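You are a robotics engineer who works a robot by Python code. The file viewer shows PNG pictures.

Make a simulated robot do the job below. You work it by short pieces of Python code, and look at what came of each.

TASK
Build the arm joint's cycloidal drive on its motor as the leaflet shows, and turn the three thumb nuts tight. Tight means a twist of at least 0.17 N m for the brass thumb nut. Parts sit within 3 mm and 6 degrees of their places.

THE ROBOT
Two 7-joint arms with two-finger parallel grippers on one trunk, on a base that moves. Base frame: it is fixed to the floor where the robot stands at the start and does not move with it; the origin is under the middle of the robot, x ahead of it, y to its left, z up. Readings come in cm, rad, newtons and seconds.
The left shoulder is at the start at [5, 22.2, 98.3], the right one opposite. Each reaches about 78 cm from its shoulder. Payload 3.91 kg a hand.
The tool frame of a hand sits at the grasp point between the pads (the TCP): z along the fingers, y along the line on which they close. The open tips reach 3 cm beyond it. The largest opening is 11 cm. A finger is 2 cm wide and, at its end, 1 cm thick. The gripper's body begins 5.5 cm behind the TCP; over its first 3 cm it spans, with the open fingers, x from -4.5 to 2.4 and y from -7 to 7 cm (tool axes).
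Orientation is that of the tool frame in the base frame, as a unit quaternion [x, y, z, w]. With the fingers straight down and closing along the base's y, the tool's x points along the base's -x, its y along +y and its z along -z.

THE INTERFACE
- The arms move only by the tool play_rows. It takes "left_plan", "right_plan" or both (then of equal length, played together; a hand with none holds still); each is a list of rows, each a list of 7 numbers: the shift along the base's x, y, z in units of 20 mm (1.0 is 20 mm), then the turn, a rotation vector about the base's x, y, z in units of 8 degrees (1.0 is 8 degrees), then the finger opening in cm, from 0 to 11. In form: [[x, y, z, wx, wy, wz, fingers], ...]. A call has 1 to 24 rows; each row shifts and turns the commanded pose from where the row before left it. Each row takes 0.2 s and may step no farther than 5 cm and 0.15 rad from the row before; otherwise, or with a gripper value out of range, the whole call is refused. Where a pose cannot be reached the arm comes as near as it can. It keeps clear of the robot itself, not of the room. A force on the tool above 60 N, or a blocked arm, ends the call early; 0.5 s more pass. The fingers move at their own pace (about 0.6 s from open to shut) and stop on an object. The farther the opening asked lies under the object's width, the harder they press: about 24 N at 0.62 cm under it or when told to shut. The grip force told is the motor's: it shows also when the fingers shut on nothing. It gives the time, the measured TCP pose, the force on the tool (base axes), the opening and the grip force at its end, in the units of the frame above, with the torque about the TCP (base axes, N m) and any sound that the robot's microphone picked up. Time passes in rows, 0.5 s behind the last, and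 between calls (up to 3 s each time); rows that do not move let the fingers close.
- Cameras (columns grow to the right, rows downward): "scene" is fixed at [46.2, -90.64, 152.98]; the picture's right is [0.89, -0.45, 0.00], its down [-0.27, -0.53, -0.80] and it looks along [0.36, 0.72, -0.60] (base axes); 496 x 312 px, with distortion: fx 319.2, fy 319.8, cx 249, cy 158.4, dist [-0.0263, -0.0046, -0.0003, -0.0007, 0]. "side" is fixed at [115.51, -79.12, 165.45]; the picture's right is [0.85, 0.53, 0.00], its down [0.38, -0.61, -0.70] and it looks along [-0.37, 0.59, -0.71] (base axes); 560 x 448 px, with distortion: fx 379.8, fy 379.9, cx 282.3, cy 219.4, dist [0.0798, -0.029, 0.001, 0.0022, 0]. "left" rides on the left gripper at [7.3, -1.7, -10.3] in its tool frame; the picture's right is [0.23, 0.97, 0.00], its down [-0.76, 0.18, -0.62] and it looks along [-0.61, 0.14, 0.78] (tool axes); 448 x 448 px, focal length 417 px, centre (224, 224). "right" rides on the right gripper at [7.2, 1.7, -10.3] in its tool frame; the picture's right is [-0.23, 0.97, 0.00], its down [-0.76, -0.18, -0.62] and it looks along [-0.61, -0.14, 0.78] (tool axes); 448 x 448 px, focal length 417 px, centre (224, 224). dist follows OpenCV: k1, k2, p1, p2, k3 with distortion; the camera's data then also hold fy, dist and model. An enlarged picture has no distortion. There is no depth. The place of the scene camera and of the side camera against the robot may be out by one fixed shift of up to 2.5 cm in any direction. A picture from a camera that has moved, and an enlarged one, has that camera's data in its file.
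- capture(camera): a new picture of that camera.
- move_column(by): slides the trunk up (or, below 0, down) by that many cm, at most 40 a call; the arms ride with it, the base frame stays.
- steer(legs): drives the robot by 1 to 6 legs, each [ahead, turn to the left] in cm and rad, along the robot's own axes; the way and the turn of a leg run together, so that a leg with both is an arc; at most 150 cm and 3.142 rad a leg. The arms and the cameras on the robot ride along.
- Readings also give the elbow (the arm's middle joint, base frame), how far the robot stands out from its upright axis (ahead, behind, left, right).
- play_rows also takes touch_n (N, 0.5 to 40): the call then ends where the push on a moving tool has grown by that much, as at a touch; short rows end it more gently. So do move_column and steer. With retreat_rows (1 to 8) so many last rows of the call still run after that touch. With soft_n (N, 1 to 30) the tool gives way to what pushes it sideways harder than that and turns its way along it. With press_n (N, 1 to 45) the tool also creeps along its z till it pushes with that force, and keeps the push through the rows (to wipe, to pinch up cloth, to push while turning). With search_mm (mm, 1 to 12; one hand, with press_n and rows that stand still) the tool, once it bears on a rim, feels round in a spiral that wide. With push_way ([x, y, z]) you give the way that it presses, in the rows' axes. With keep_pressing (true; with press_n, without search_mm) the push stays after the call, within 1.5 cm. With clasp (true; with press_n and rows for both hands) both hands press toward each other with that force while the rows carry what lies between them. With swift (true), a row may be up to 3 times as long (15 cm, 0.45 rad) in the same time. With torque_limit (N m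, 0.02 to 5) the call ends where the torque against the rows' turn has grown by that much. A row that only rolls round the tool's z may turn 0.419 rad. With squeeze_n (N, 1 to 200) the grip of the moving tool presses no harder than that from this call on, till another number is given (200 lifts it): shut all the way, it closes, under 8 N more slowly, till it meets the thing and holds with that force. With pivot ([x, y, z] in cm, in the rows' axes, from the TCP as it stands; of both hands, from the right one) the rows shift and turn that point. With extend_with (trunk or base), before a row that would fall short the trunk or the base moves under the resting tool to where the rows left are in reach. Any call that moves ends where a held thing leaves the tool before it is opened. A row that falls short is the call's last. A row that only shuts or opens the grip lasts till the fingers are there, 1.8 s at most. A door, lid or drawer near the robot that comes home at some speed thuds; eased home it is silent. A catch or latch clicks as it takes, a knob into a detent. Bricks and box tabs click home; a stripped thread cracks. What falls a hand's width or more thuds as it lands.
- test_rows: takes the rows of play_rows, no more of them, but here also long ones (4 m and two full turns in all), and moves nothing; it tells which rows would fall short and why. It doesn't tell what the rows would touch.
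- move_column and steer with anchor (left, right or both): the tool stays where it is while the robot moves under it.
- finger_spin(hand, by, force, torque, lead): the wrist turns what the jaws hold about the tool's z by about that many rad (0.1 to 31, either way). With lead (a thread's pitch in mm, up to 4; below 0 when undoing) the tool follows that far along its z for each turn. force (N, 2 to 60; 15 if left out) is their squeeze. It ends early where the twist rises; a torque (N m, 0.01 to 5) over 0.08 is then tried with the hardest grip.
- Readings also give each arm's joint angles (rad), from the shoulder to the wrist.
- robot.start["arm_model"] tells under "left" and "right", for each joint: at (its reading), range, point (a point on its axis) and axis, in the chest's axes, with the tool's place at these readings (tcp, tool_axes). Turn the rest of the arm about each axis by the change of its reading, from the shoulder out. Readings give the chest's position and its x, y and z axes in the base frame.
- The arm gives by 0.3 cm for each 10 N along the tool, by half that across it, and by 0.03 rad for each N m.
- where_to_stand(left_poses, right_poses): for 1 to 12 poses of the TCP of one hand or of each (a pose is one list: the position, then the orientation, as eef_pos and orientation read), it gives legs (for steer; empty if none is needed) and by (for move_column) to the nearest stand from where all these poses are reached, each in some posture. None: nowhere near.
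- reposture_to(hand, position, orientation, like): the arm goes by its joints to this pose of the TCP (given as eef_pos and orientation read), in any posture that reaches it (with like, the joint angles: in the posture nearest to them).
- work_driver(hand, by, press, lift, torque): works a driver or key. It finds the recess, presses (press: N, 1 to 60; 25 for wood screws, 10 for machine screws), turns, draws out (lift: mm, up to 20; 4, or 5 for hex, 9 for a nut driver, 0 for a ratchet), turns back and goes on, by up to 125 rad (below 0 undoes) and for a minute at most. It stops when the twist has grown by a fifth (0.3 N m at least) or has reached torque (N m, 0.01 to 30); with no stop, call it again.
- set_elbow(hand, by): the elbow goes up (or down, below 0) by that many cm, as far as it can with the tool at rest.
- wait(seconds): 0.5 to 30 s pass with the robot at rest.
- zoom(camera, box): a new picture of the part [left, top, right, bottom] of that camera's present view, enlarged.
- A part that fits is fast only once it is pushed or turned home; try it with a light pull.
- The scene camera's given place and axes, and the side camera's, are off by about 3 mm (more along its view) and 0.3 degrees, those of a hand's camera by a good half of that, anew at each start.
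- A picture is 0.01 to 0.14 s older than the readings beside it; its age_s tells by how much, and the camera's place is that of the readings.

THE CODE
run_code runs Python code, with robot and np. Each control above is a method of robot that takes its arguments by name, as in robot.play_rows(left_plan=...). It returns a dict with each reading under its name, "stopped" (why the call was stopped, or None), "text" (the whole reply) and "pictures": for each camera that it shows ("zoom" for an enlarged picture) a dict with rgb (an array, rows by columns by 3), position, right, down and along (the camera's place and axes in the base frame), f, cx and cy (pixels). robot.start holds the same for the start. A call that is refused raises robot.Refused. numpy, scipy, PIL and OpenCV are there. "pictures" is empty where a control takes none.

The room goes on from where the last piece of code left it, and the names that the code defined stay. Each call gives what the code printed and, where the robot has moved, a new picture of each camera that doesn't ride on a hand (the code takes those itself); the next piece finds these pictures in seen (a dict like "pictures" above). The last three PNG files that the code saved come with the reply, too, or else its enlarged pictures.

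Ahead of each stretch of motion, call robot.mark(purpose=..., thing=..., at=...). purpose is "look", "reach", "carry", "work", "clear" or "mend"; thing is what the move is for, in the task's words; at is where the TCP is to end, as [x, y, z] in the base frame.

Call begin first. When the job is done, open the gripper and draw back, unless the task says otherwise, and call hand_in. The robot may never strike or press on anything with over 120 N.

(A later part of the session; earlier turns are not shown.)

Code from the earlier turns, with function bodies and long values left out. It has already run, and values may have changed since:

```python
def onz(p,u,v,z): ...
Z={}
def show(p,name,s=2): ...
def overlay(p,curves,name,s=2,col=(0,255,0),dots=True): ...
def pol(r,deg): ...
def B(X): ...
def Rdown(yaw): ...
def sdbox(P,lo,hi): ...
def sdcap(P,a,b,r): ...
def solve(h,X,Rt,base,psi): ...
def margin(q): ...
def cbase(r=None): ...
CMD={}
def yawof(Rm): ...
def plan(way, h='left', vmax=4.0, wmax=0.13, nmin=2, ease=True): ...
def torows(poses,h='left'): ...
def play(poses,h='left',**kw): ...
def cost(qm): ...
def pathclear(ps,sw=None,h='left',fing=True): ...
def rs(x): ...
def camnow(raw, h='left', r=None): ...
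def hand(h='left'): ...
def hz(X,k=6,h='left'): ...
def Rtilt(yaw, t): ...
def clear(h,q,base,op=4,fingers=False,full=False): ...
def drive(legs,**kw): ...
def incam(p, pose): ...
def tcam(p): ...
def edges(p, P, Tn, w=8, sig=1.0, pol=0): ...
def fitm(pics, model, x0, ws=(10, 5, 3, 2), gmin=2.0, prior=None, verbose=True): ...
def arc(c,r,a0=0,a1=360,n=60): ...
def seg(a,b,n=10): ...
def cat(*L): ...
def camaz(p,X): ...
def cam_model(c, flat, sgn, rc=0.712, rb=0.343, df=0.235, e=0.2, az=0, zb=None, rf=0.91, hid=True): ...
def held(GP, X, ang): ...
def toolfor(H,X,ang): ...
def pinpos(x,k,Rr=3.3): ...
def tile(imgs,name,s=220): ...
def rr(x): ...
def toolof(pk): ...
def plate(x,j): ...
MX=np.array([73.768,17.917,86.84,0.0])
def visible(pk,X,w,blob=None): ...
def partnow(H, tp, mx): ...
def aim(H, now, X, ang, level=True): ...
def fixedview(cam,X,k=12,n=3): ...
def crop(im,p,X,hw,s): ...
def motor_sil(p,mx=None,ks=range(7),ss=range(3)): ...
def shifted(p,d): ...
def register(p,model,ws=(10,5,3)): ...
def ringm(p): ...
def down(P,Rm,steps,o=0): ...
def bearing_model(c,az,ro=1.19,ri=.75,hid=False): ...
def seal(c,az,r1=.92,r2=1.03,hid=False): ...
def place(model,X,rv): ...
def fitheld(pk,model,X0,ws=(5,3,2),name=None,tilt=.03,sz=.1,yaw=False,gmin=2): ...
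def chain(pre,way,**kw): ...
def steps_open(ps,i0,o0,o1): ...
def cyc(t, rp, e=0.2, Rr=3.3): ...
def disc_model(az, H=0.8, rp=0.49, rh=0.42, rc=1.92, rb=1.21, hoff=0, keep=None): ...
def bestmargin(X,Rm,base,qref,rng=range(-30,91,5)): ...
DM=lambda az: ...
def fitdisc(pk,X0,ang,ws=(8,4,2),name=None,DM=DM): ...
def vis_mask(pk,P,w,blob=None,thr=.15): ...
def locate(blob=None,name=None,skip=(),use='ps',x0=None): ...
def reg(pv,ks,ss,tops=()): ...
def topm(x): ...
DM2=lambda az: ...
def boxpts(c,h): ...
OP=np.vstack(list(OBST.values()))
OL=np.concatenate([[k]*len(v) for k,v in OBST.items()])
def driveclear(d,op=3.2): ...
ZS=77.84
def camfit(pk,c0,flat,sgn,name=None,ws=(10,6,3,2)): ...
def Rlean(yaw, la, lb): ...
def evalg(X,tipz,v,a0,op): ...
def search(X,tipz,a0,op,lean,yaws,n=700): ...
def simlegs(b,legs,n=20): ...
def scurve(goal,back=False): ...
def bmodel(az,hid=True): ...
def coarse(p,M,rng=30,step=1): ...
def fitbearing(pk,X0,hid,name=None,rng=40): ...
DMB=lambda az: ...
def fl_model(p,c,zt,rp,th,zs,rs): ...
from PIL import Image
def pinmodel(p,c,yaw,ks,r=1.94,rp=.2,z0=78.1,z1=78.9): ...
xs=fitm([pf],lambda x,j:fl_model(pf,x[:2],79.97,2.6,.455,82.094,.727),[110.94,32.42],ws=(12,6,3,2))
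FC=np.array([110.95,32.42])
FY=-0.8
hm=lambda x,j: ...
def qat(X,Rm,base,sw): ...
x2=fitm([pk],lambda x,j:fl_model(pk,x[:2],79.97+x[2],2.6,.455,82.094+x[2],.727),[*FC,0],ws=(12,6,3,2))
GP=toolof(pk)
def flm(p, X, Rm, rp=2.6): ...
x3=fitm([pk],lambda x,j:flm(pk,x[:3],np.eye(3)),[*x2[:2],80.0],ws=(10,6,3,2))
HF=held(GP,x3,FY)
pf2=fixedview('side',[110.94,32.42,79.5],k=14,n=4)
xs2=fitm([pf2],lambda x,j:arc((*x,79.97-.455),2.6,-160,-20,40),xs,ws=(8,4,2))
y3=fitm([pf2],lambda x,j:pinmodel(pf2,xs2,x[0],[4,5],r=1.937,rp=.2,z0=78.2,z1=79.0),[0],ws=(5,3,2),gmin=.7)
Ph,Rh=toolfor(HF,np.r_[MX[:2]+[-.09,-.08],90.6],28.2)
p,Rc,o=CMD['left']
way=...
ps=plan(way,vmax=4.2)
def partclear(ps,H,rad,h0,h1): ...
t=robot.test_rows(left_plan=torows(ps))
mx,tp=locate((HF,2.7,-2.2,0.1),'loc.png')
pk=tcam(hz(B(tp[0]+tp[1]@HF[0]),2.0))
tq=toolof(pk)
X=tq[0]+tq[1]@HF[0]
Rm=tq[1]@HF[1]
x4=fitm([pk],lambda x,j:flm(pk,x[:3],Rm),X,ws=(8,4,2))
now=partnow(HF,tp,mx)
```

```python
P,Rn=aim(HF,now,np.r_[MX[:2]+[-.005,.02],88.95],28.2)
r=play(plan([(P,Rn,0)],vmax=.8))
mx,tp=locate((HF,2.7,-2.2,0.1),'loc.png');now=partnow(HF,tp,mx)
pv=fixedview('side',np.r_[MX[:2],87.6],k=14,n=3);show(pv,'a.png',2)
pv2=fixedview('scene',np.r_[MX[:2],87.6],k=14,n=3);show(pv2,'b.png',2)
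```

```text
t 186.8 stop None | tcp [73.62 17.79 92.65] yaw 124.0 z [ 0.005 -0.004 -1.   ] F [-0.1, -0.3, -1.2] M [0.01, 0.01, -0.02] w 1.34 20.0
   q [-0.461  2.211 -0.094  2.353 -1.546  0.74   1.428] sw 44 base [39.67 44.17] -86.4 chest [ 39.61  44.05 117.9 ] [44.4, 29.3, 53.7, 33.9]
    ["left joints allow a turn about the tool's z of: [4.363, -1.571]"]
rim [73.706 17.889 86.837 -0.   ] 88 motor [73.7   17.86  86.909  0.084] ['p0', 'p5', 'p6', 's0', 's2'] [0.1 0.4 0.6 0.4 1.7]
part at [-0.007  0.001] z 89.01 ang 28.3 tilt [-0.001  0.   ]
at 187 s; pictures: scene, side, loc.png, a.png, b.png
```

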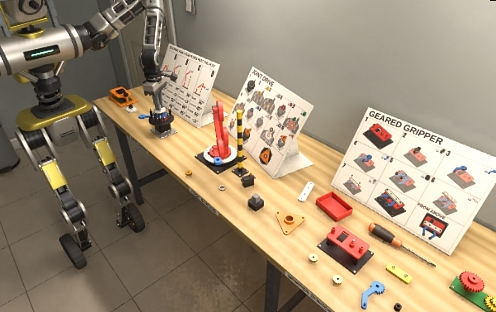

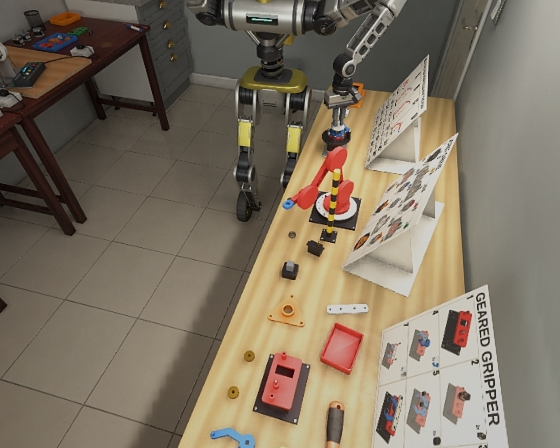

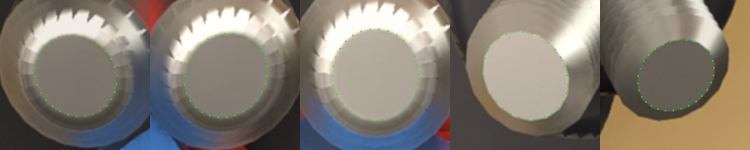

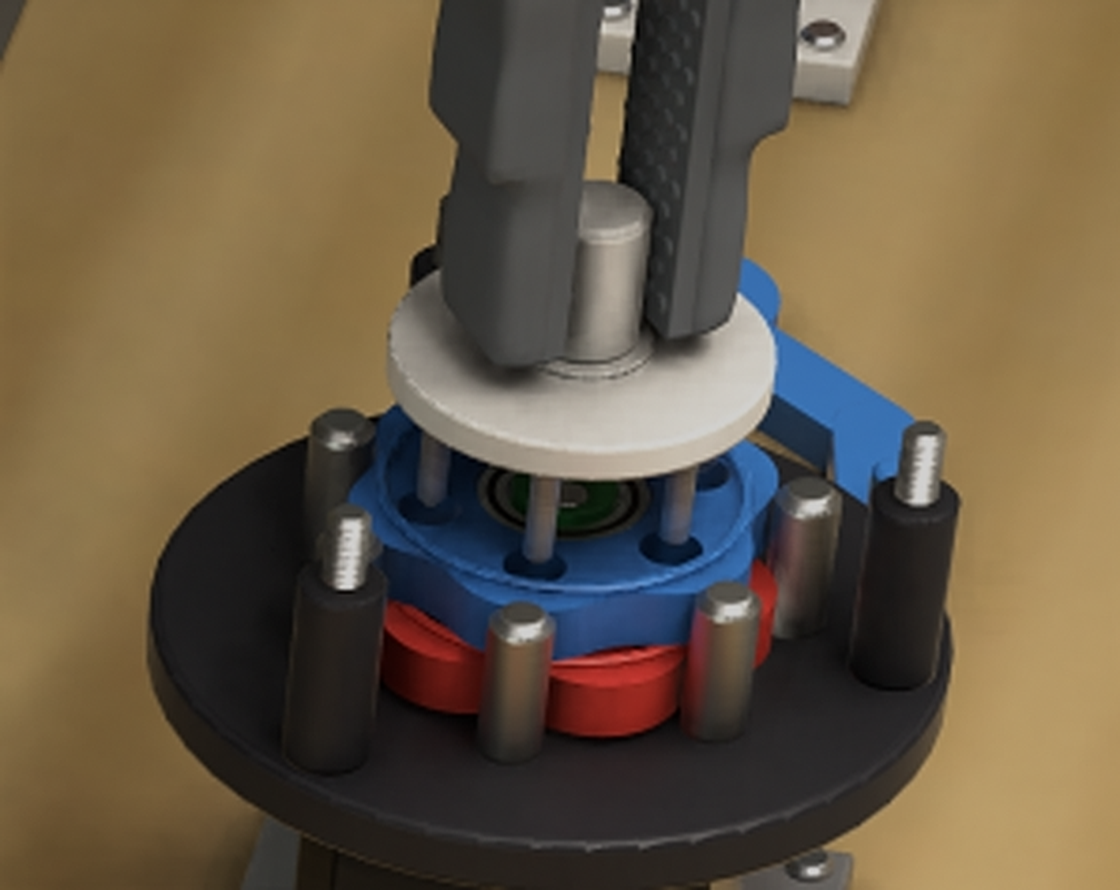

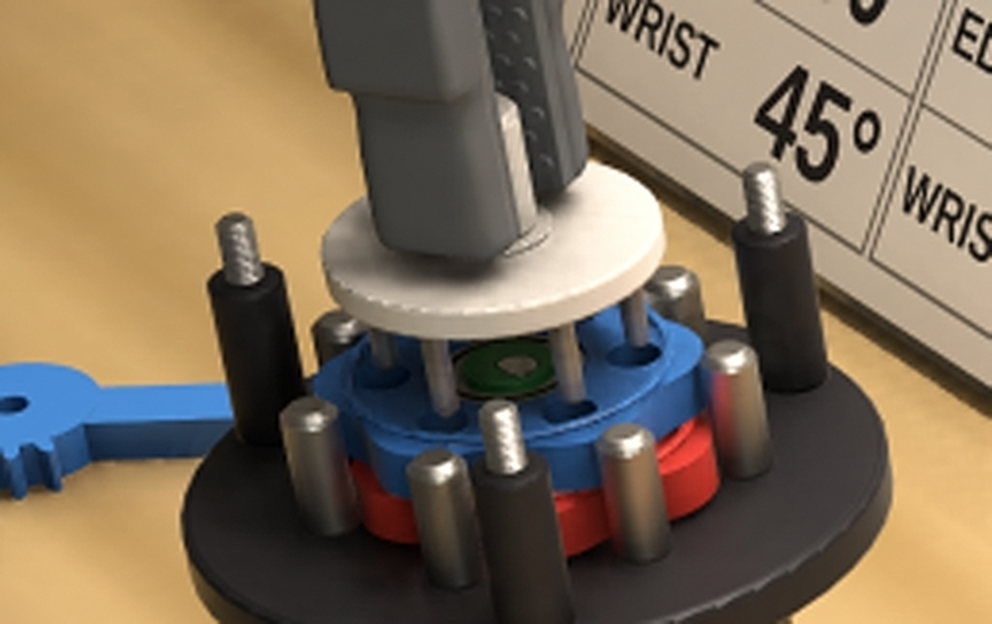

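```python
P,Rn,o=CMD['left']
r=play(down(P,Rn,[.25,.25,.25,.25,.25,.2,.2,.15,.12,.1,.1,.1])[1:],touch_n=5)
mx,tp=locate((HF,2.7,-2.2,0.1),'loc.png');now=partnow(HF,tp,mx)
pk=tcam(hz(B(tp[0]+tp[1]@HF[0]),2.0));tq=toolof(pk);X=tq[0]+tq[1]@HF[0];Rm=tq[1]@HF[1]
x4=fitm([pk],lambda x,j:flm(pk,x[:3],Rm),X,ws=(8,4,2));print('slip',(x4-X).round(3))
pv=fixedview('side',np.r_[MX[:2],87.0],k=14,n=3);show(pv,'a.png',2)
```

```text
t 189.4 stop stopped in row 11 (left hand): the force on the tool changed by as much as was asked; the commanded pose now lies on the row's line, as far along as the tool got | tcp [73.49 17.79 90.79] yaw 124.0 z [ 0.005 -0.004 -1.   ] F [0.0, 0.2, -0.8] M [-0.03, 0.02, 0.01] w 1.34 19.4
   q [-0.553  2.199 -0.065  2.335 -1.627  0.712  1.485] sw 43 base [39.66 44.17] -86.4 chest [ 39.6   44.05 117.9 ] [44.4, 29.3, 53.8, 33.9]
    ["left joints allow a turn about the tool's z of: [4.538, -1.571]", "stopped in row 11 (left hand): the force on the tool changed by as much as was asked; the commanded pose now lies on the row's line, as far along as the tool got"]
rim [73.573 17.919 86.819  0.   ] 89 motor [73.576 17.889 86.887  0.104] ['p0', 'p1', 'p4', 'p5', 'p6', 's0', 's2'] [0.1 0.3 0.3 0.2 0.2 0.8 1.2]
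part at [-0.026 -0.005] z 87.20 ang 28.3 tilt [-0.     0.001]
fit [73.557 17.884 87.243] n 72 med 0.25
slip [ 0.007  0.    -0.009]
at 189 s; pictures: scene, side, loc.png, a.png
```

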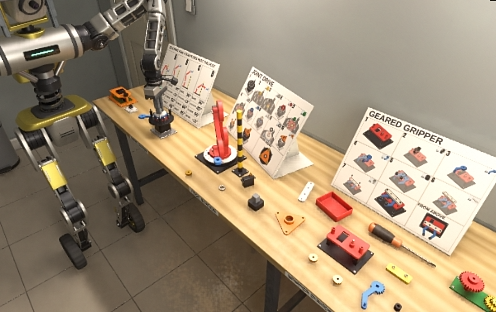

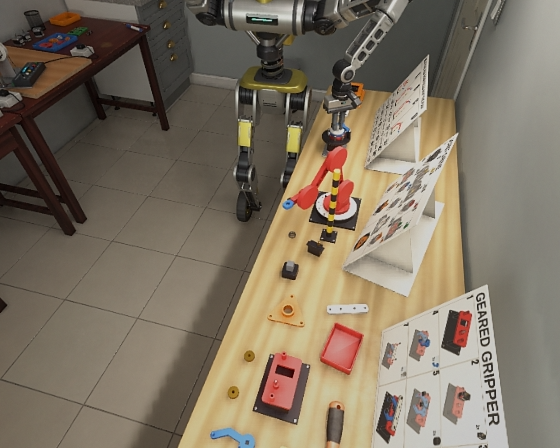

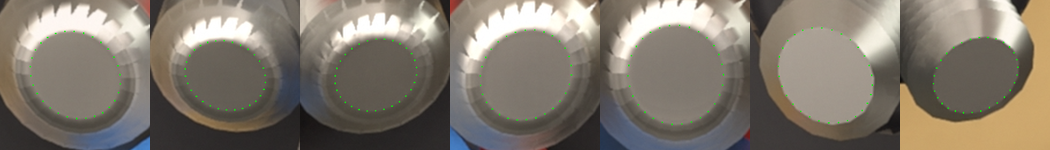

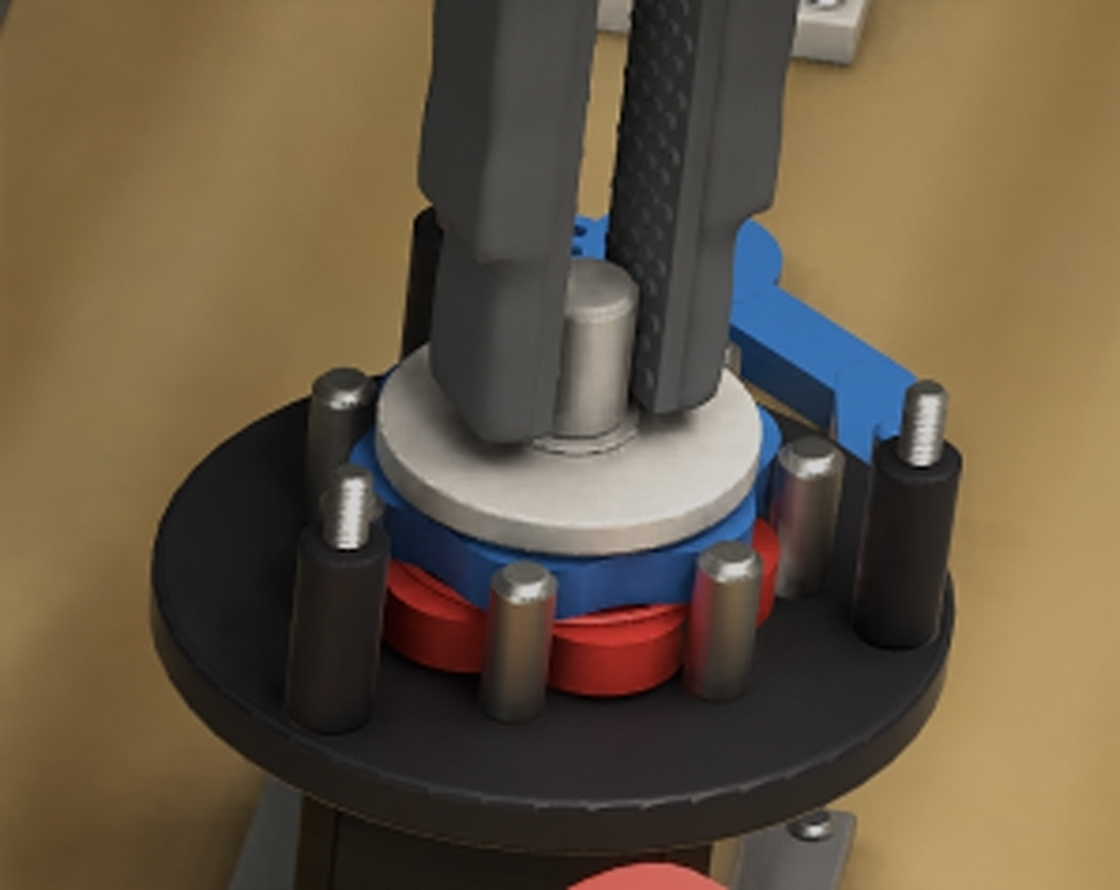

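```python
print(set(OL))
m=(OP[:,0]<84)&(OP[:,1]<-18)&(OP[:,1]>-50)
for cam in('side','scene'):
    pv=fixedview(cam,[72,-31,85],k=5,n=3);Z['toy_'+cam]=pv;show(pv,cam+'_g.png',2)
for l in set(OL[m]):
    P=OP[m&(OL==l)];print(l,P.min(0).round(1),P.max(0).round(1),len(P))
overlay(Z['toy_side'],[OP[m]],'a.png')
```

```text
{np.str_('P'), np.str_('toy'), np.str_('post'), np.str_('J'), np.str_('servo'), np.str_('G'), np.str_('block')}
post [ 79.4 -28.8  78. ] [ 81.2 -26.8 104.2] 168
servo [ 74.4 -37.1  77.9] [ 80.4 -34.5  83.5] 224
block [ 70.2 -47.1  77.9] [ 74.4 -42.9  82.6] 144
toy [ 66.  -32.9  78. ] [ 83.9 -18.  105.1] 830
at 189 s; pictures: side_g.png, scene_g.png, a.png
```

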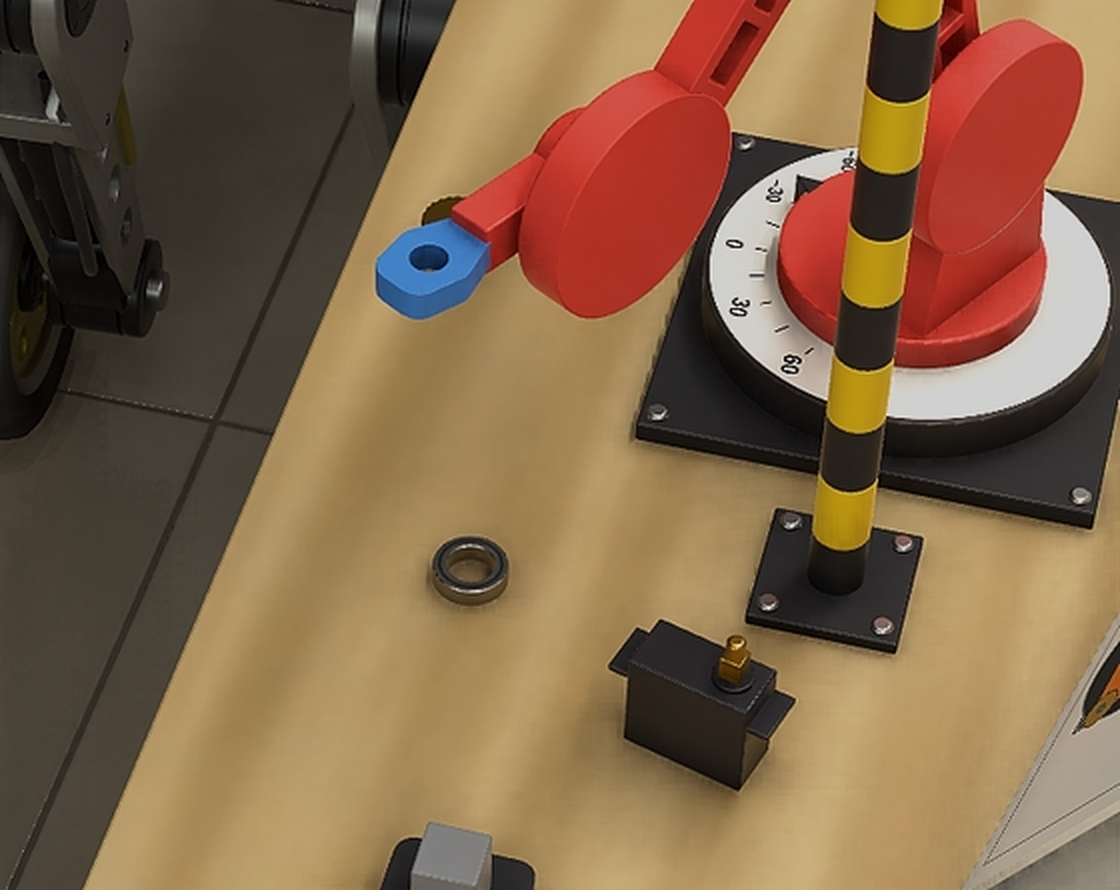

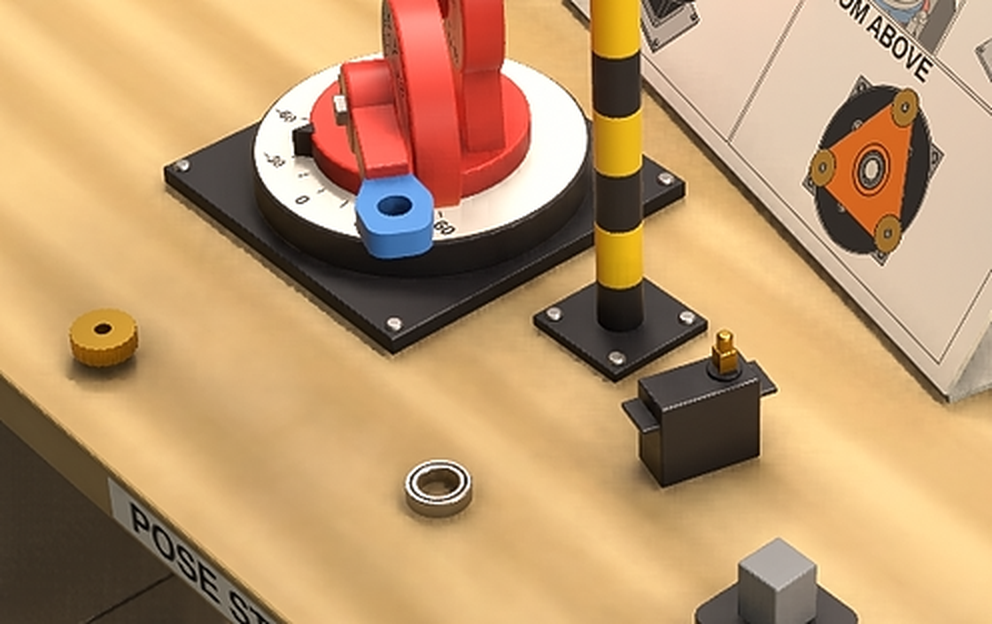

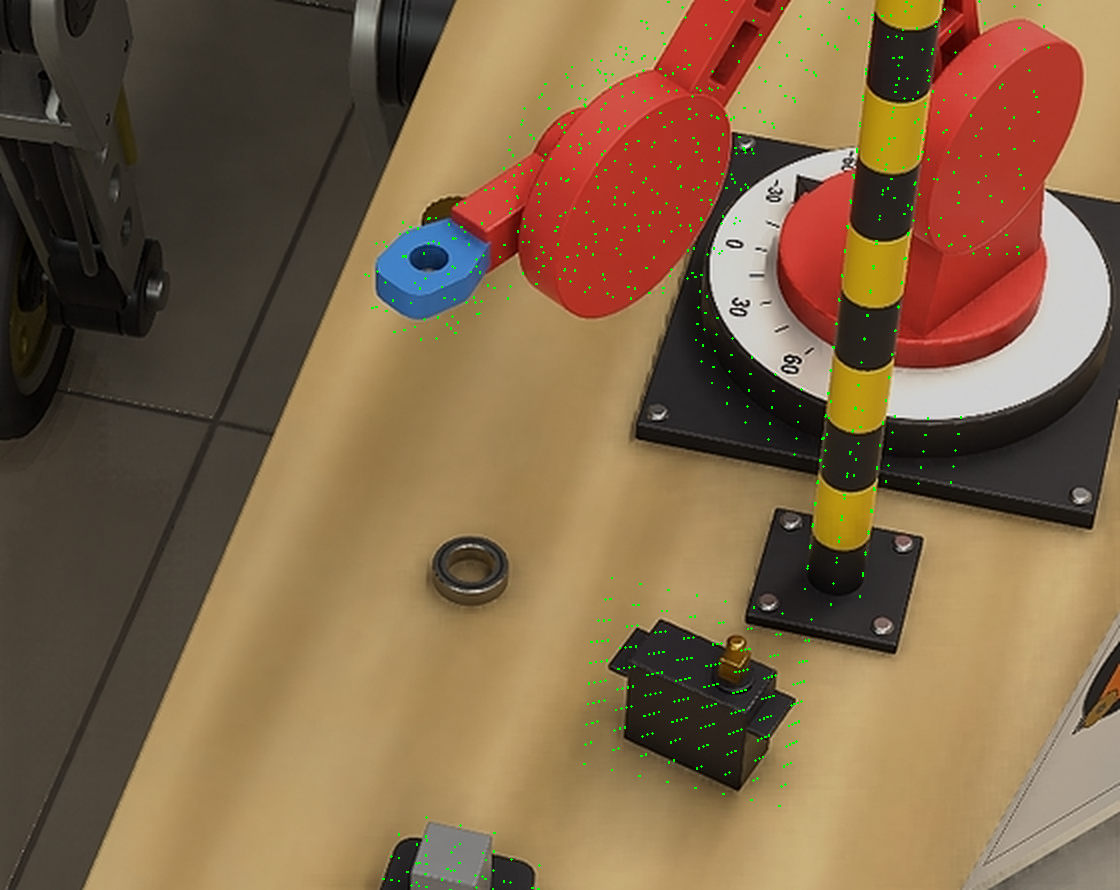

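```python
pS,pC=Z['toy_side'],Z['toy_scene']
def tr2(a,b):
    A=np.zeros((3,3));y=np.zeros(3);L=[]
    for p,uv in((pS,a),(pC,b)):
        o=np.array(p['position']);d=onz(p,uv[0]/2-.25,uv[1]/2-.25,80)-o;d/=np.linalg.norm(d);M=np.eye(3)-np.outer(d,d);A+=M;y+=M@o;L.append((M,o))
    X=np.linalg.solve(A,y);return X.round(2),round(np.linalg.norm(L[0][0]@(X-L[0][1])),2)
print('hole',tr2((428,258),(394,205)))
print('corner',tr2((408,292),(418,230)),tr2((378,273),(368,233)),tr2((405,318),(420,257)),tr2((489,242),(413,175)),tr2((452,217),(362,178)))
print('bearing',tr2((470,563),(439,482)))
print('nut',onz(pC,103/2,329/2,79.2))
ims=[]
for cam in('side','scene'):
    pv=fixedview(cam,[70.5,-29,92],k=11,n=3);Z['tip_'+cam]=pv;show(pv,cam+'_g.png',2)
```

```text
hole (array([ 67.83, -31.16,  91.83]), np.float64(0.01))
corner (array([ 67.63, -32.65,  91.76]), np.float64(0.02)) (array([ 66.46, -31.6 ,  91.47]), np.float64(0.14)) (array([ 67.57, -32.73,  90.75]), np.float64(0.04)) (array([ 69.37, -30.13,  91.83]), np.float64(0.07)) (array([ 68.02, -29.18,  91.75]), np.float64(0.02))
bearing (array([ 69.19, -30.77,  78.64]), np.float64(0.03))
nut [ 64.842 -16.124  79.2  ]
at 189 s; pictures: side_g.png, scene_g.png
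```

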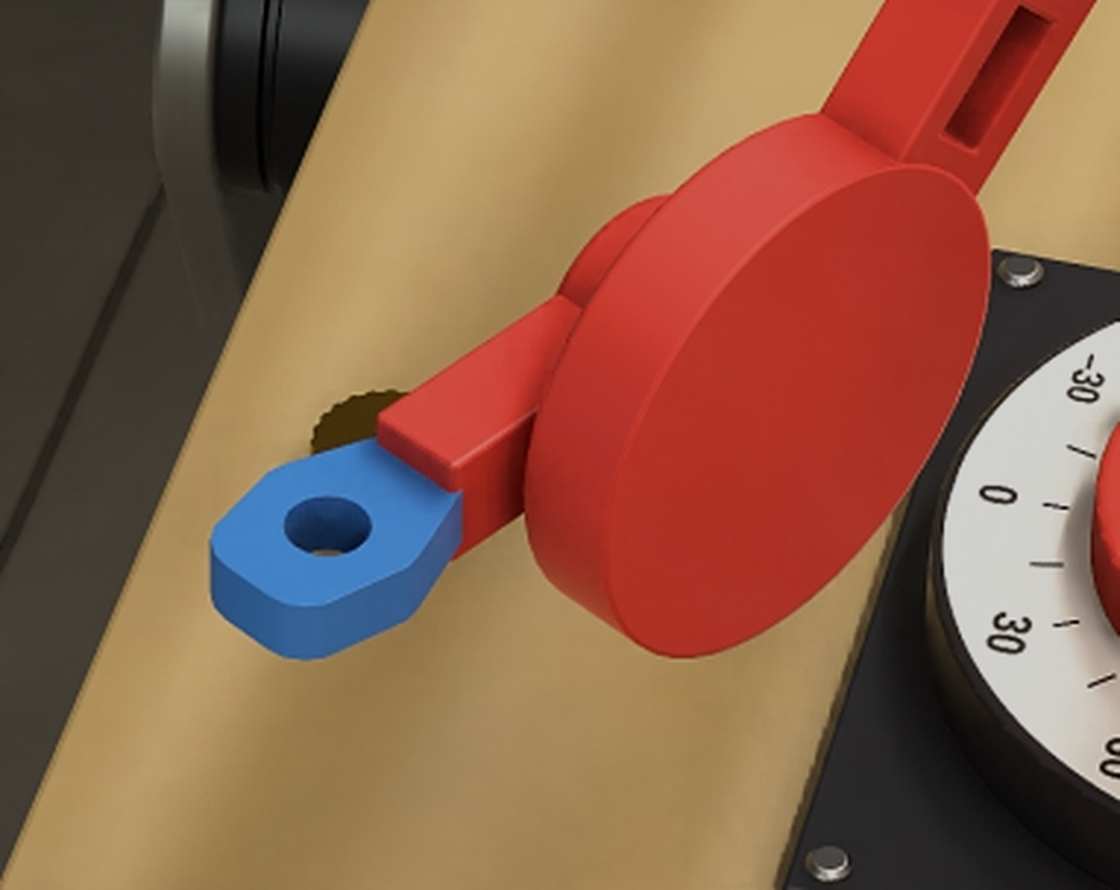

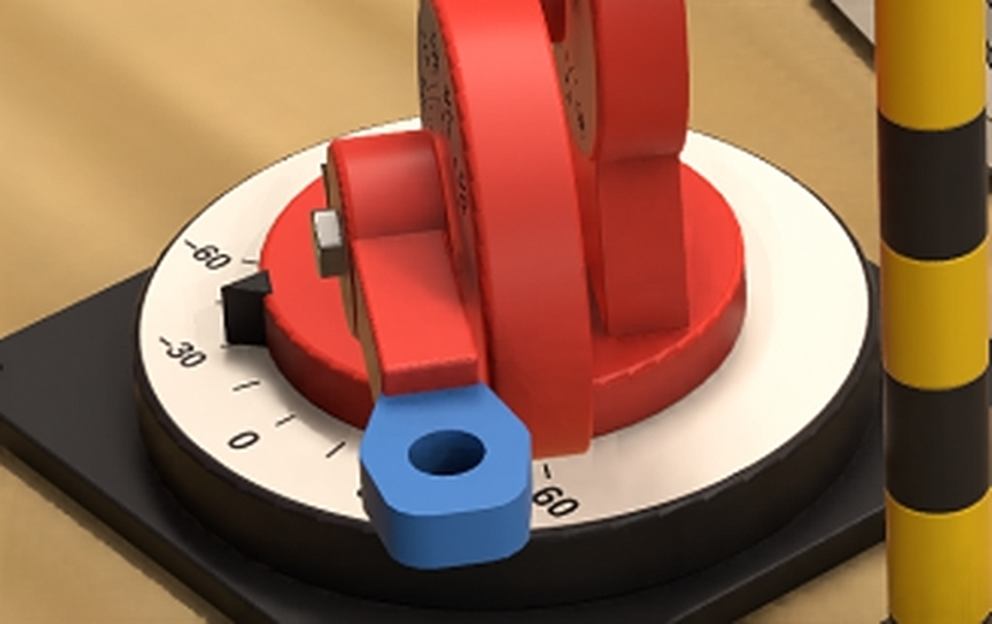

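```python
pS2,pC2=Z['tip_side'],Z['tip_scene']
u=np.array([np.cos(np.radians(60)),np.sin(np.radians(60)),0]);v=np.array([u[1],-u[0],0]);ez=np.array([0,0,1.])
def disc(x,off,a0=0,a1=360,n=40):
    t=np.radians(np.linspace(a0,a1,n));return x[:3]+off*v+x[3]*(np.cos(t)[:,None]*u+np.sin(t)[:,None]*ez),-np.sin(t)[:,None]*u+np.cos(t)[:,None]*ez
xd=fitm([pS2,pC2],lambda x,j:disc(x,0) if j==0 else disc(x,0,100,185,20),[73.3,-27.2,92.4,4.0],ws=(25,14,8,4,2))
T0=np.array([67.83,-31.16,0]);g=lambda a,b,n:np.linspace(a,b,n)
tip=np.array([T0+s*u+w*v+z*ez for s in g(-1.3,1.8,9) for w in g(-1.35,1.35,8) for z in(90.7,91.3,91.85)])
link=np.array([T0+s*u+w*v+z*ez for s in g(1.7,8,14) for w in g(-.9,.9,4) for z in(90.4,91.4,92.4)]+[T0+6.2*u-1.6*v+92.3*ez])
dsc=np.vstack([disc(xd,o,n=60)[0] for o in(0,-.8,-1.6)]+[disc(np.r_[xd[:3],r_],o,n=30)[0] for o in(0,-1.6) for r_ in(1.5,3)])
overlay(pS2,[tip,link,dsc],'a.png');overlay(pC2,[tip,link,dsc],'b.png')
drop=(OL=='toy')&(OP[:,2]>86)&(OP[:,2]<96)&(((OP-T0)@u)<9.5)
NEW=np.vstack([tip,link,dsc]);OP=np.vstack([OP[~drop],NEW]);OL=np.r_[OL[~drop],np.array(['tip']*len(NEW))]
BA=np.array([69.17,-30.65,ZS])
def slant(X,yaw,t,gap=.12,back=.2):
    # TCP pose whose lowest finger corner is gap above X (bottom centre of the bearing), a little past its centre
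    Rm=Rtilt(yaw,-t);c=np.array(X)+[0,0,gap]-back*np.r_[pol(1,yaw),0];return c-Rm@[-1,0,3.05],Rm
def handclear(p,Rt,op=4):
    Pt=(OP-p)@Rt;hl=5.2
    D=dict(neck=sdcap(Pt,np.array([0,0,-19.]),np.array([0,0,-12.]),3.8),hand=np.minimum(sdbox(Pt,(-2.5,-hl,-10.5),(2.5,hl,-5.5)),sdbox(Pt,(-4.6,-1.8,-10.5),(0,1.8,-6.0))),cam=np.minimum(np.linalg.norm(Pt-[8.0,-1.8,-11.2],axis=1)-2.3,sdcap(Pt,np.array([3,-.7,-12]),np.array([8,-1.8,-11.5]),1.4)))
    k=min(D,key=lambda k:D[k].min());return '%.1f%s'%(D[k].min(),k[0])
for yaw in range(105,241,15):print(yaw,[(t,handclear(*slant(BA,yaw,t))) for t in(45,50,55,60,65)])
```

```text
fit [ 73.317 -26.858  91.399   3.762] n 58 med 0.23
105 [(45, '-0.9c'), (50, '-0.6c'), (55, '-0.8c'), (60, '0.0c'), (65, '1.0c')]
120 [(45, '-0.3c'), (50, '-0.1c'), (55, '0.1c'), (60, '1.0c'), (65, '2.1c')]
135 [(45, '-0.0c'), (50, '0.7c'), (55, '1.5c'), (60, '2.4c'), (65, '3.4c')]
150 [(45, '0.3c'), (50, '1.2c'), (55, '2.2c'), (60, '3.3c'), (65, '4.5c')]
165 [(45, '0.6c'), (50, '1.4c'), (55, '2.3c'), (60, '3.4c'), (65, '4.5c')]
180 [(45, '0.7c'), (50, '1.3c'), (55, '2.1c'), (60, '3.1c'), (65, '4.1c')]
195 [(45, '0.7c'), (50, '1.0c'), (55, '1.6c'), (60, '2.6c'), (65, '3.6c')]
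210 [(45, '0.5c'), (50, '0.7c'), (55, '1.4c'), (60, '2.4c'), (65, '3.5c')]
225 [(45, '0.3c'), (50, '0.7c'), (55, '1.5c'), (60, '2.5c'), (65, '3.7c')]
240 [(45, '0.5c'), (50, '1.0c'), (55, '1.9c'), (60, '2.5h'), (65, '2.0h')]
at 189 s; pictures: a.png, b.png
```

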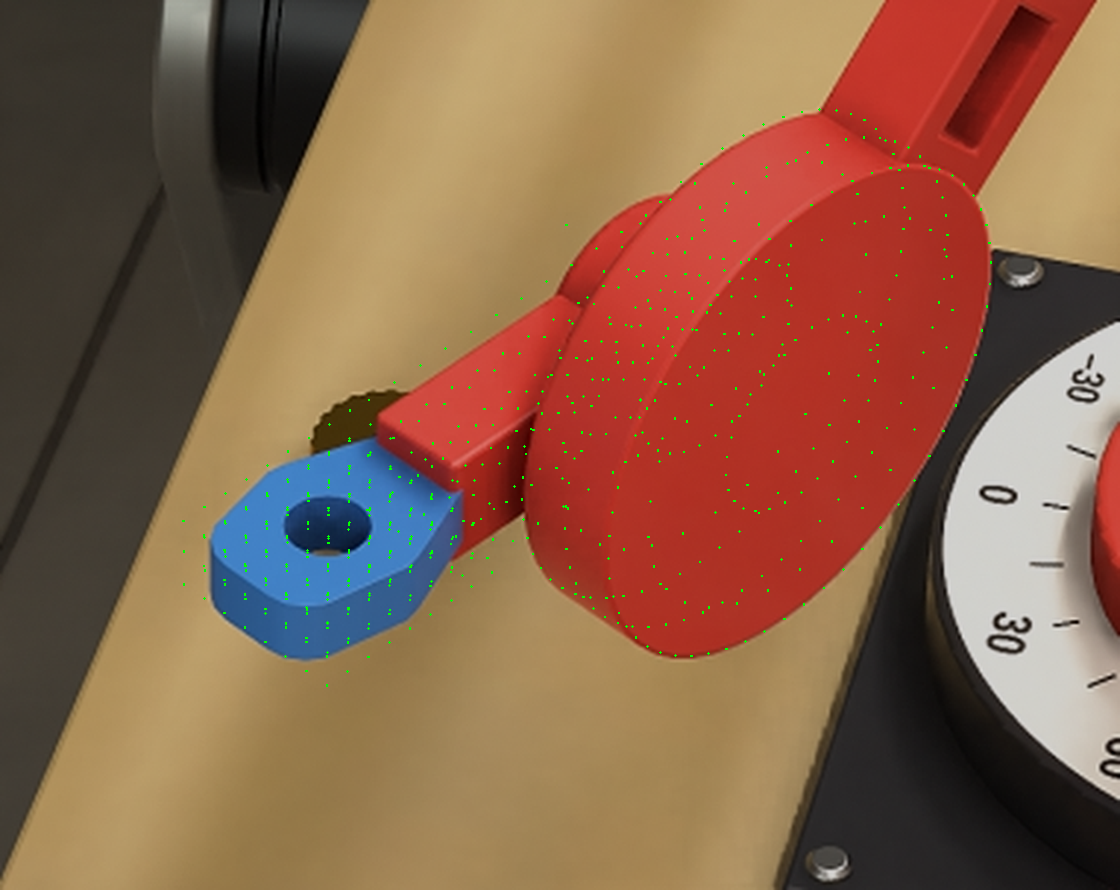

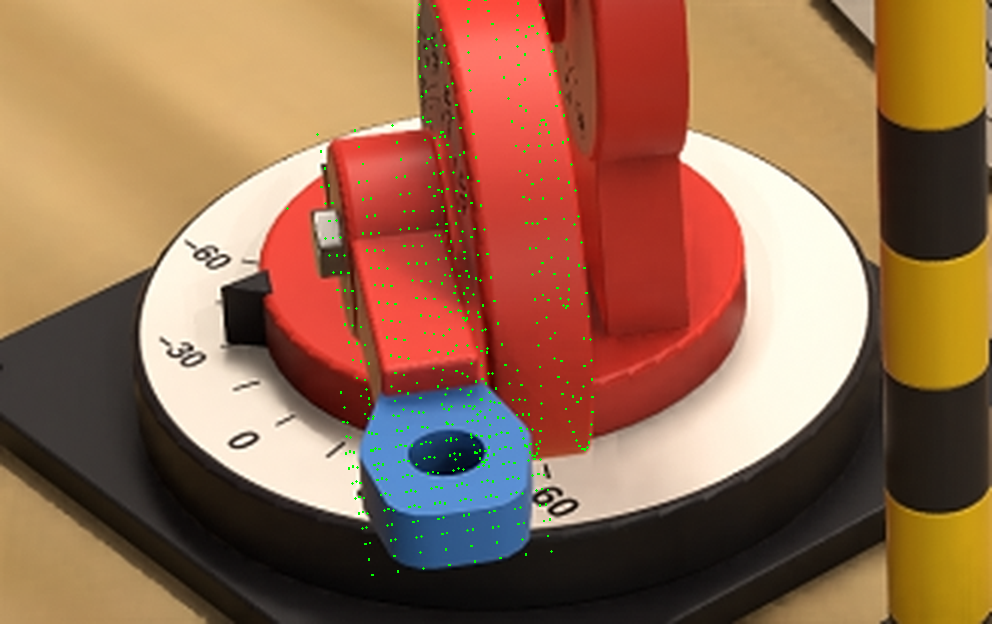

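```python
hd=cbase()[2];TT=56
def scan(X,yaws,bs,zs,a0=39.7,t=TT):
    for yaw in yaws:
        p,Rm=slant(X,yaw,t)
        for zc in zs:
            o=[]
            for bb in bs:
                base=(a0 if a0 else 39.6+(44-bb)*.063,bb,hd,zc);m=bestmargin(p,Rm,base,None,range(-30,91,10))
                o.append('%d:%.2f/%d'%(bb,m[0],m[1]) if m else '%d:-'%bb)
            print(yaw,zc,' '.join(o))
print('pick');scan(BA,(150,165),(25,20,15,10,5,0,-5,-10),(112,118,123))
print('motor');scan(np.r_[MX[:2],87.3],(120,150,180,210),(51,44,35,25,15,5),(118,123))
Image.fromarray(seen['scene']['rgb']).save('scene.png')
```

```text
pick
150 112 25:- 20:- 15:- 10:- 5:- 0:- -5:- -10:-
150 118 25:- 20:- 15:- 10:- 5:- 0:- -5:- -10:-
150 123 25:- 20:- 15:- 10:- 5:- 0:- -5:- -10:-
165 112 25:- 20:- 15:- 10:- 5:- 0:- -5:- -10:-
165 118 25:- 20:- 15:- 10:- 5:- 0:- -5:- -10:-
165 123 25:- 20:- 15:- 10:- 5:- 0:- -5:- -10:-
motor
120 118 51:- 44:- 35:- 25:- 15:- 5:-
120 123 51:- 44:- 35:- 25:- 15:- 5:-
150 118 51:- 44:- 35:- 25:- 15:- 5:-
150 123 51:- 44:- 35:- 25:- 15:- 5:-
180 118 51:- 44:- 35:- 25:- 15:- 5:-
180 123 51:- 44:- 35:- 25:- 15:- 5:-
210 118 51:- 44:- 35:- 25:- 15:- 5:-
210 123 51:- 44:- 35:- 25:- 15:- 5:-
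at 189 s; pictures: scene.png
```

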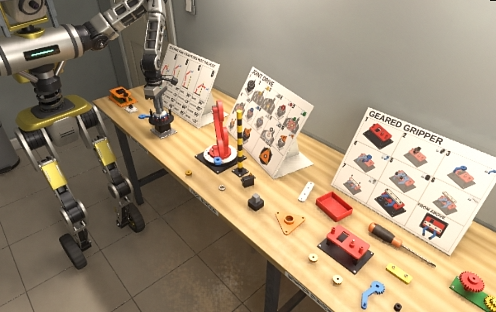

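```python
am=robot.start['arm_model']['left'];print(am)
p,Rm=slant(BA,150,56);print(p,Rm.round(2))
for bb in (15,0):
  for sw in range(-60,181,30):
    print(bb,sw,[(q.round(2).tolist(),round(margin(q),2)) for q in solve('left',p,Rm,(41,bb,hd,118),np.radians(sw))])
Image.fromarray(seen['scene']['rgb']).save('scene.png')
```

```text
{'at': [2.74174, 0.53983, -1.86436, 1.45892, -0.59812, 2.00992, -2.14449], 'range': [[-1.15192, 2.96706], [-0.40143, 2.56563], [-2.56563, 2.56563], [0.03491, 2.51327], [-2.86234, 2.86234], [-2.00713, 2.00713], [-3.00197, 3.00197]], 'point': [[5.0, 15.78, 0.0], [5.0, 22.22, 0.0], [7.98, 26.81, 7.05], [15.85, 35.88, 24.2], [20.95, 30.09, 29.62], [30.6, 15.23, 37.98], [30.6, 15.22, 32.48]], 'axis': [[0.0, -1.0, 0.0], [-0.9211, 0.0, 0.3892], [-0.3339, -0.5139, -0.7902], [0.8238, 0.2483, -0.5096], [-0.4925, 0.7586, -0.4266], [0.8388, 0.5444, -0.0003], [-0.0006, 0.0015, 1.0]], 'slides': [False, False, False, False, False, False, False], 'tcp': [30.61, 15.21, 18.98], 'tool_axes': [[-1.0, -0.002, -0.0006], [-0.002, 1.0, -0.0015], [0.0006, -0.0015, -1.0]]}
[ 67.638 -29.765  80.495] [[ 0.48 -0.5   0.72]
 [-0.28 -0.87 -0.41]
 [ 0.83  0.   -0.56]]
15 -60 []
15 -30 []
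15 0 []
15 30 []
15 60 [([1.4, 0.32, -2.32, 1.59, 0.75, -1.61, -0.48], 0.24), ([1.4, 0.32, -2.32, 1.59, -2.4, 1.61, 2.66], 0.24)]
15 90 [([1.05, 0.49, -1.81, 1.59, 0.33, -1.81, -0.81], 0.2), ([1.05, 0.49, -1.81, 1.59, -2.81, 1.81, 2.33], 0.05)]
15 120 [([0.64, 0.48, -1.23, 1.59, -0.13, -1.85, -1.2], 0.16)]
15 150 [([0.31, 0.27, -0.74, 1.59, -0.57, -1.72, -1.56], 0.29), ([0.31, 0.27, -0.74, 1.59, 2.57, 1.72, 1.58], 0.29)]
15 180 [([0.12, -0.04, -0.34, 1.59, -0.94, -1.46, -1.84], 0.36), ([0.12, -0.04, -0.34, 1.59, 2.2, 1.46, 1.31], 0.36)]
0 -60 []
0 -30 []
0 0 []
0 30 []
0 60 [([1.39, 0.29, -2.52, 2.05, 0.78, -1.83, 0.01], 0.04)]
0 90 []
0 120 []
0 150 [([0.01, 0.51, -0.91, 2.05, -0.65, -1.94, -1.39], 0.07), ([0.01, 0.51, -0.91, 2.05, 2.5, 1.94, 1.75], 0.07)]
0 180 [([-0.3, 0.18, -0.52, 2.05, -0.98, -1.61, -1.71], 0.4), ([-0.3, 0.18, -0.52, 2.05, 2.16, 1.61, 1.44], 0.4)]
at 189 s; pictures: scene.png
```

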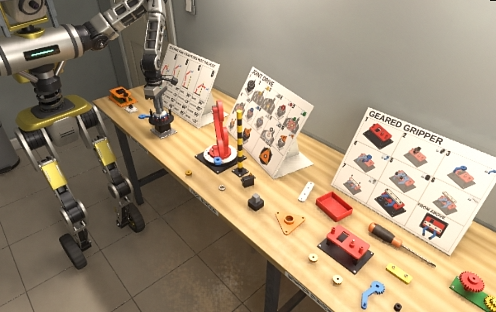

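```python
def scan2(X,yaws,bs,zs,t=56,af=lambda bb:39.6+(44-bb)*.063,top=4,sgn=1):
    for yaw in yaws:
        p,Rm=slant(X,yaw,t) if sgn>0 else slantlow(X,yaw,t);c=[]
        for zc in zs:
            for bb in bs:
                base=(min(af(bb),41.3),bb,hd,zc)
                for s in range(-30,121,10):
                    for q in solve('left',p,Rm,base,np.radians(s)):
                        if q[5]>0 and q[1]>1.3 and q[0]<1.5:c.append((round(margin(q),2),zc,bb,s,q.round(2).tolist()))
        c.sort(key=lambda t:-t[0]);seenz=set()
        for k in c:
            if k[1] not in seenz:seenz.add(k[1]);print(yaw,k)
def slantlow(X,yaw,t,gap=.12,back=-.1):
    Rm=Rtilt(yaw+180,t);c=np.array(X)+[0,0,gap]-back*np.r_[pol(1,yaw),0];return c-Rm@[1,0,3.05],Rm
print('pick');scan2(BA,(150,180,210,240),range(-15,46,5),(95,100,106,112,118))
print('motor');scan2(np.r_[MX[:2],87.3],(90,150,180,210,240,270,300,330,0,30,60),range(20,52,5),(100,106,112,118))
for yaw in range(105,271,15):print(yaw,[(t,handclear(*slantlow(BA,yaw,t))) for t in(35,40,45,50,55)])
Image.fromarray(seen['scene']['rgb']).save('scene.png')
```

```text
pick
240 (0.12, 95, -15, 60, [-1.03, 2.41, 0.81, 2.29, -0.85, 1.78, -2.46])
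240 (0.01, 100, -15, 50, [-1.07, 2.55, 0.62, 2.25, -0.92, 1.57, -2.54])
motor
90 (0.07, 118, 50, 0, [-1.08, 2.44, -0.33, 2.44, 2.46, 1.35, 2.77])
150 (0.0, 112, 50, 50, [-1.15, 2.55, 0.54, 2.47, -2.26, 1.78, 2.92])
180 (0.03, 106, 50, 60, [-1.12, 2.49, 0.85, 2.22, -1.71, 1.98, 2.95])
180 (0.01, 100, 45, 50, [-0.75, 2.54, 0.74, 2.43, -1.45, 1.89, 2.99])
210 (0.05, 106, 35, 60, [-1.06, 2.41, 0.77, 2.46, -1.24, 1.9, -2.7])
210 (0.03, 100, 35, 50, [-0.69, 2.49, 0.67, 2.49, -1.03, 1.86, -2.88])
240 (0.18, 106, 35, 50, [-0.86, 2.38, 0.49, 2.23, -0.98, 1.74, -2.72])
240 (0.14, 100, 35, 50, [-0.64, 2.38, 0.48, 2.25, -0.85, 1.86, -2.78])
240 (0.09, 112, 30, 50, [-1.06, 2.35, 0.45, 2.35, -1.16, 1.56, -2.56])
270 (0.3, 106, 35, 50, [-0.74, 2.23, 0.3, 2.07, -0.78, 1.71, -2.62])
270 (0.28, 112, 30, 40, [-0.83, 2.28, 0.12, 2.19, -0.88, 1.41, -2.63])
270 (0.28, 118, 25, 70, [1.4, 1.38, -2.11, 2.24, -1.34, 1.72, -2.35])
270 (0.23, 100, 30, 50, [-0.32, 2.23, 0.06, 2.28, -0.69, 1.78, -2.61])
300 (0.42, 112, 30, 40, [-0.54, 2.1, -0.23, 2.09, -0.69, 1.38, -2.58])
300 (0.39, 118, 25, 40, [-0.65, 1.93, -0.29, 2.13, -0.92, 1.25, -2.53])
300 (0.38, 106, 35, 50, [-0.47, 2.08, -0.04, 1.99, -0.6, 1.63, -2.48])
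300 (0.29, 100, 30, 50, [0.01, 2.18, -0.38, 2.18, -0.54, 1.72, -2.48])
330 (0.61, 118, 35, 60, [-0.26, 1.64, -0.42, 1.84, -0.76, 1.4, -2.28])
330 (0.57, 112, 35, 50, [-0.15, 1.89, -0.54, 1.95, -0.54, 1.38, -2.36])
330 (0.51, 106, 35, 50, [0.04, 2.03, -0.61, 2.01, -0.44, 1.47, -2.33])
330 (0.41, 100, 35, 50, [0.15, 2.16, -0.6, 2.02, -0.33, 1.59, -2.31])
0 (0.78, 118, 50, 70, [1.09, 1.43, -1.61, 1.55, -0.57, 1.23, -1.98])
0 (0.7, 112, 45, 60, [0.06, 1.76, -0.63, 1.81, -0.41, 1.19, -2.04])
0 (0.69, 106, 50, 60, [-0.32, 1.87, -0.13, 1.71, -0.28, 1.28, -1.96])
0 (0.62, 100, 45, 70, [0.49, 1.9, -0.71, 1.89, -0.35, 1.39, -1.78])
30 (0.64, 118, 50, 50, [-0.15, 1.75, -0.66, 1.88, -0.02, 0.66, -2.18])
30 (0.53, 112, 50, 40, [-0.16, 2.0, -0.67, 1.98, 0.26, 0.72, -2.3])
30 (0.47, 106, 50, 50, [0.22, 2.04, -0.81, 2.04, 0.03, 0.77, -1.98])
30 (0.46, 100, 50, 60, [0.48, 2.08, -0.82, 2.06, -0.13, 0.88, -1.68])
60 (0.32, 118, 50, 60, [1.23, 1.82, -2.02, 2.2, 0.43, 0.09, -2.49])
60 (0.22, 112, 20, -30, [0.16, 2.13, -2.32, 2.3, 0.77, 1.2, 2.66])
60 (0.14, 106, 20, -30, [-0.02, 2.33, -2.28, 2.37, 0.65, 1.34, 2.73])
60 (0.1, 100, 50, 40, [0.34, 2.43, -0.91, 2.41, 0.76, 0.41, -2.24])
105 [(35, '-1.1h'), (40, '-0.5h'), (45, '0.2h'), (50, '1.0h'), (55, '1.9h')]
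120 [(35, '-0.5h'), (40, '0.1h'), (45, '1.0h'), (50, '1.9h'), (55, '2.7h')]
135 [(35, '-0.2h'), (40, '0.7h'), (45, '1.6h'), (50, '2.5h'), (55, '3.3h')]
150 [(35, '-0.1h'), (40, '0.9h'), (45, '1.9h'), (50, '2.8h'), (55, '3.6h')]
165 [(35, '-0.4h'), (40, '0.5h'), (45, '1.5h'), (50, '2.4h'), (55, '3.3h')]
180 [(35, '-0.8h'), (40, '0.2h'), (45, '1.2h'), (50, '2.2h'), (55, '3.1h')]
195 [(35, '-0.9h'), (40, '0.1h'), (45, '1.1h'), (50, '2.1h'), (55, '3.0h')]
210 [(35, '-0.8h'), (40, '0.2h'), (45, '1.2h'), (50, '2.2h'), (55, '3.0h')]
225 [(35, '-0.5h'), (40, '0.4h'), (45, '1.4h'), (50, '2.4h'), (55, '3.2h')]
240 [(35, '-0.2h'), (40, '0.8h'), (45, '1.8h'), (50, '2.7h'), (55, '3.1h')]
255 [(35, '-0.2h'), (40, '0.8h'), (45, '1.8h'), (50, '1.4c'), (55, '1.1c')]
270 [(35, '-0.1h'), (40, '-0.4c'), (45, '-1.6c'), (50, '-1.9c'), (55, '-1.9c')]
at 189 s; pictures: scene.png
```

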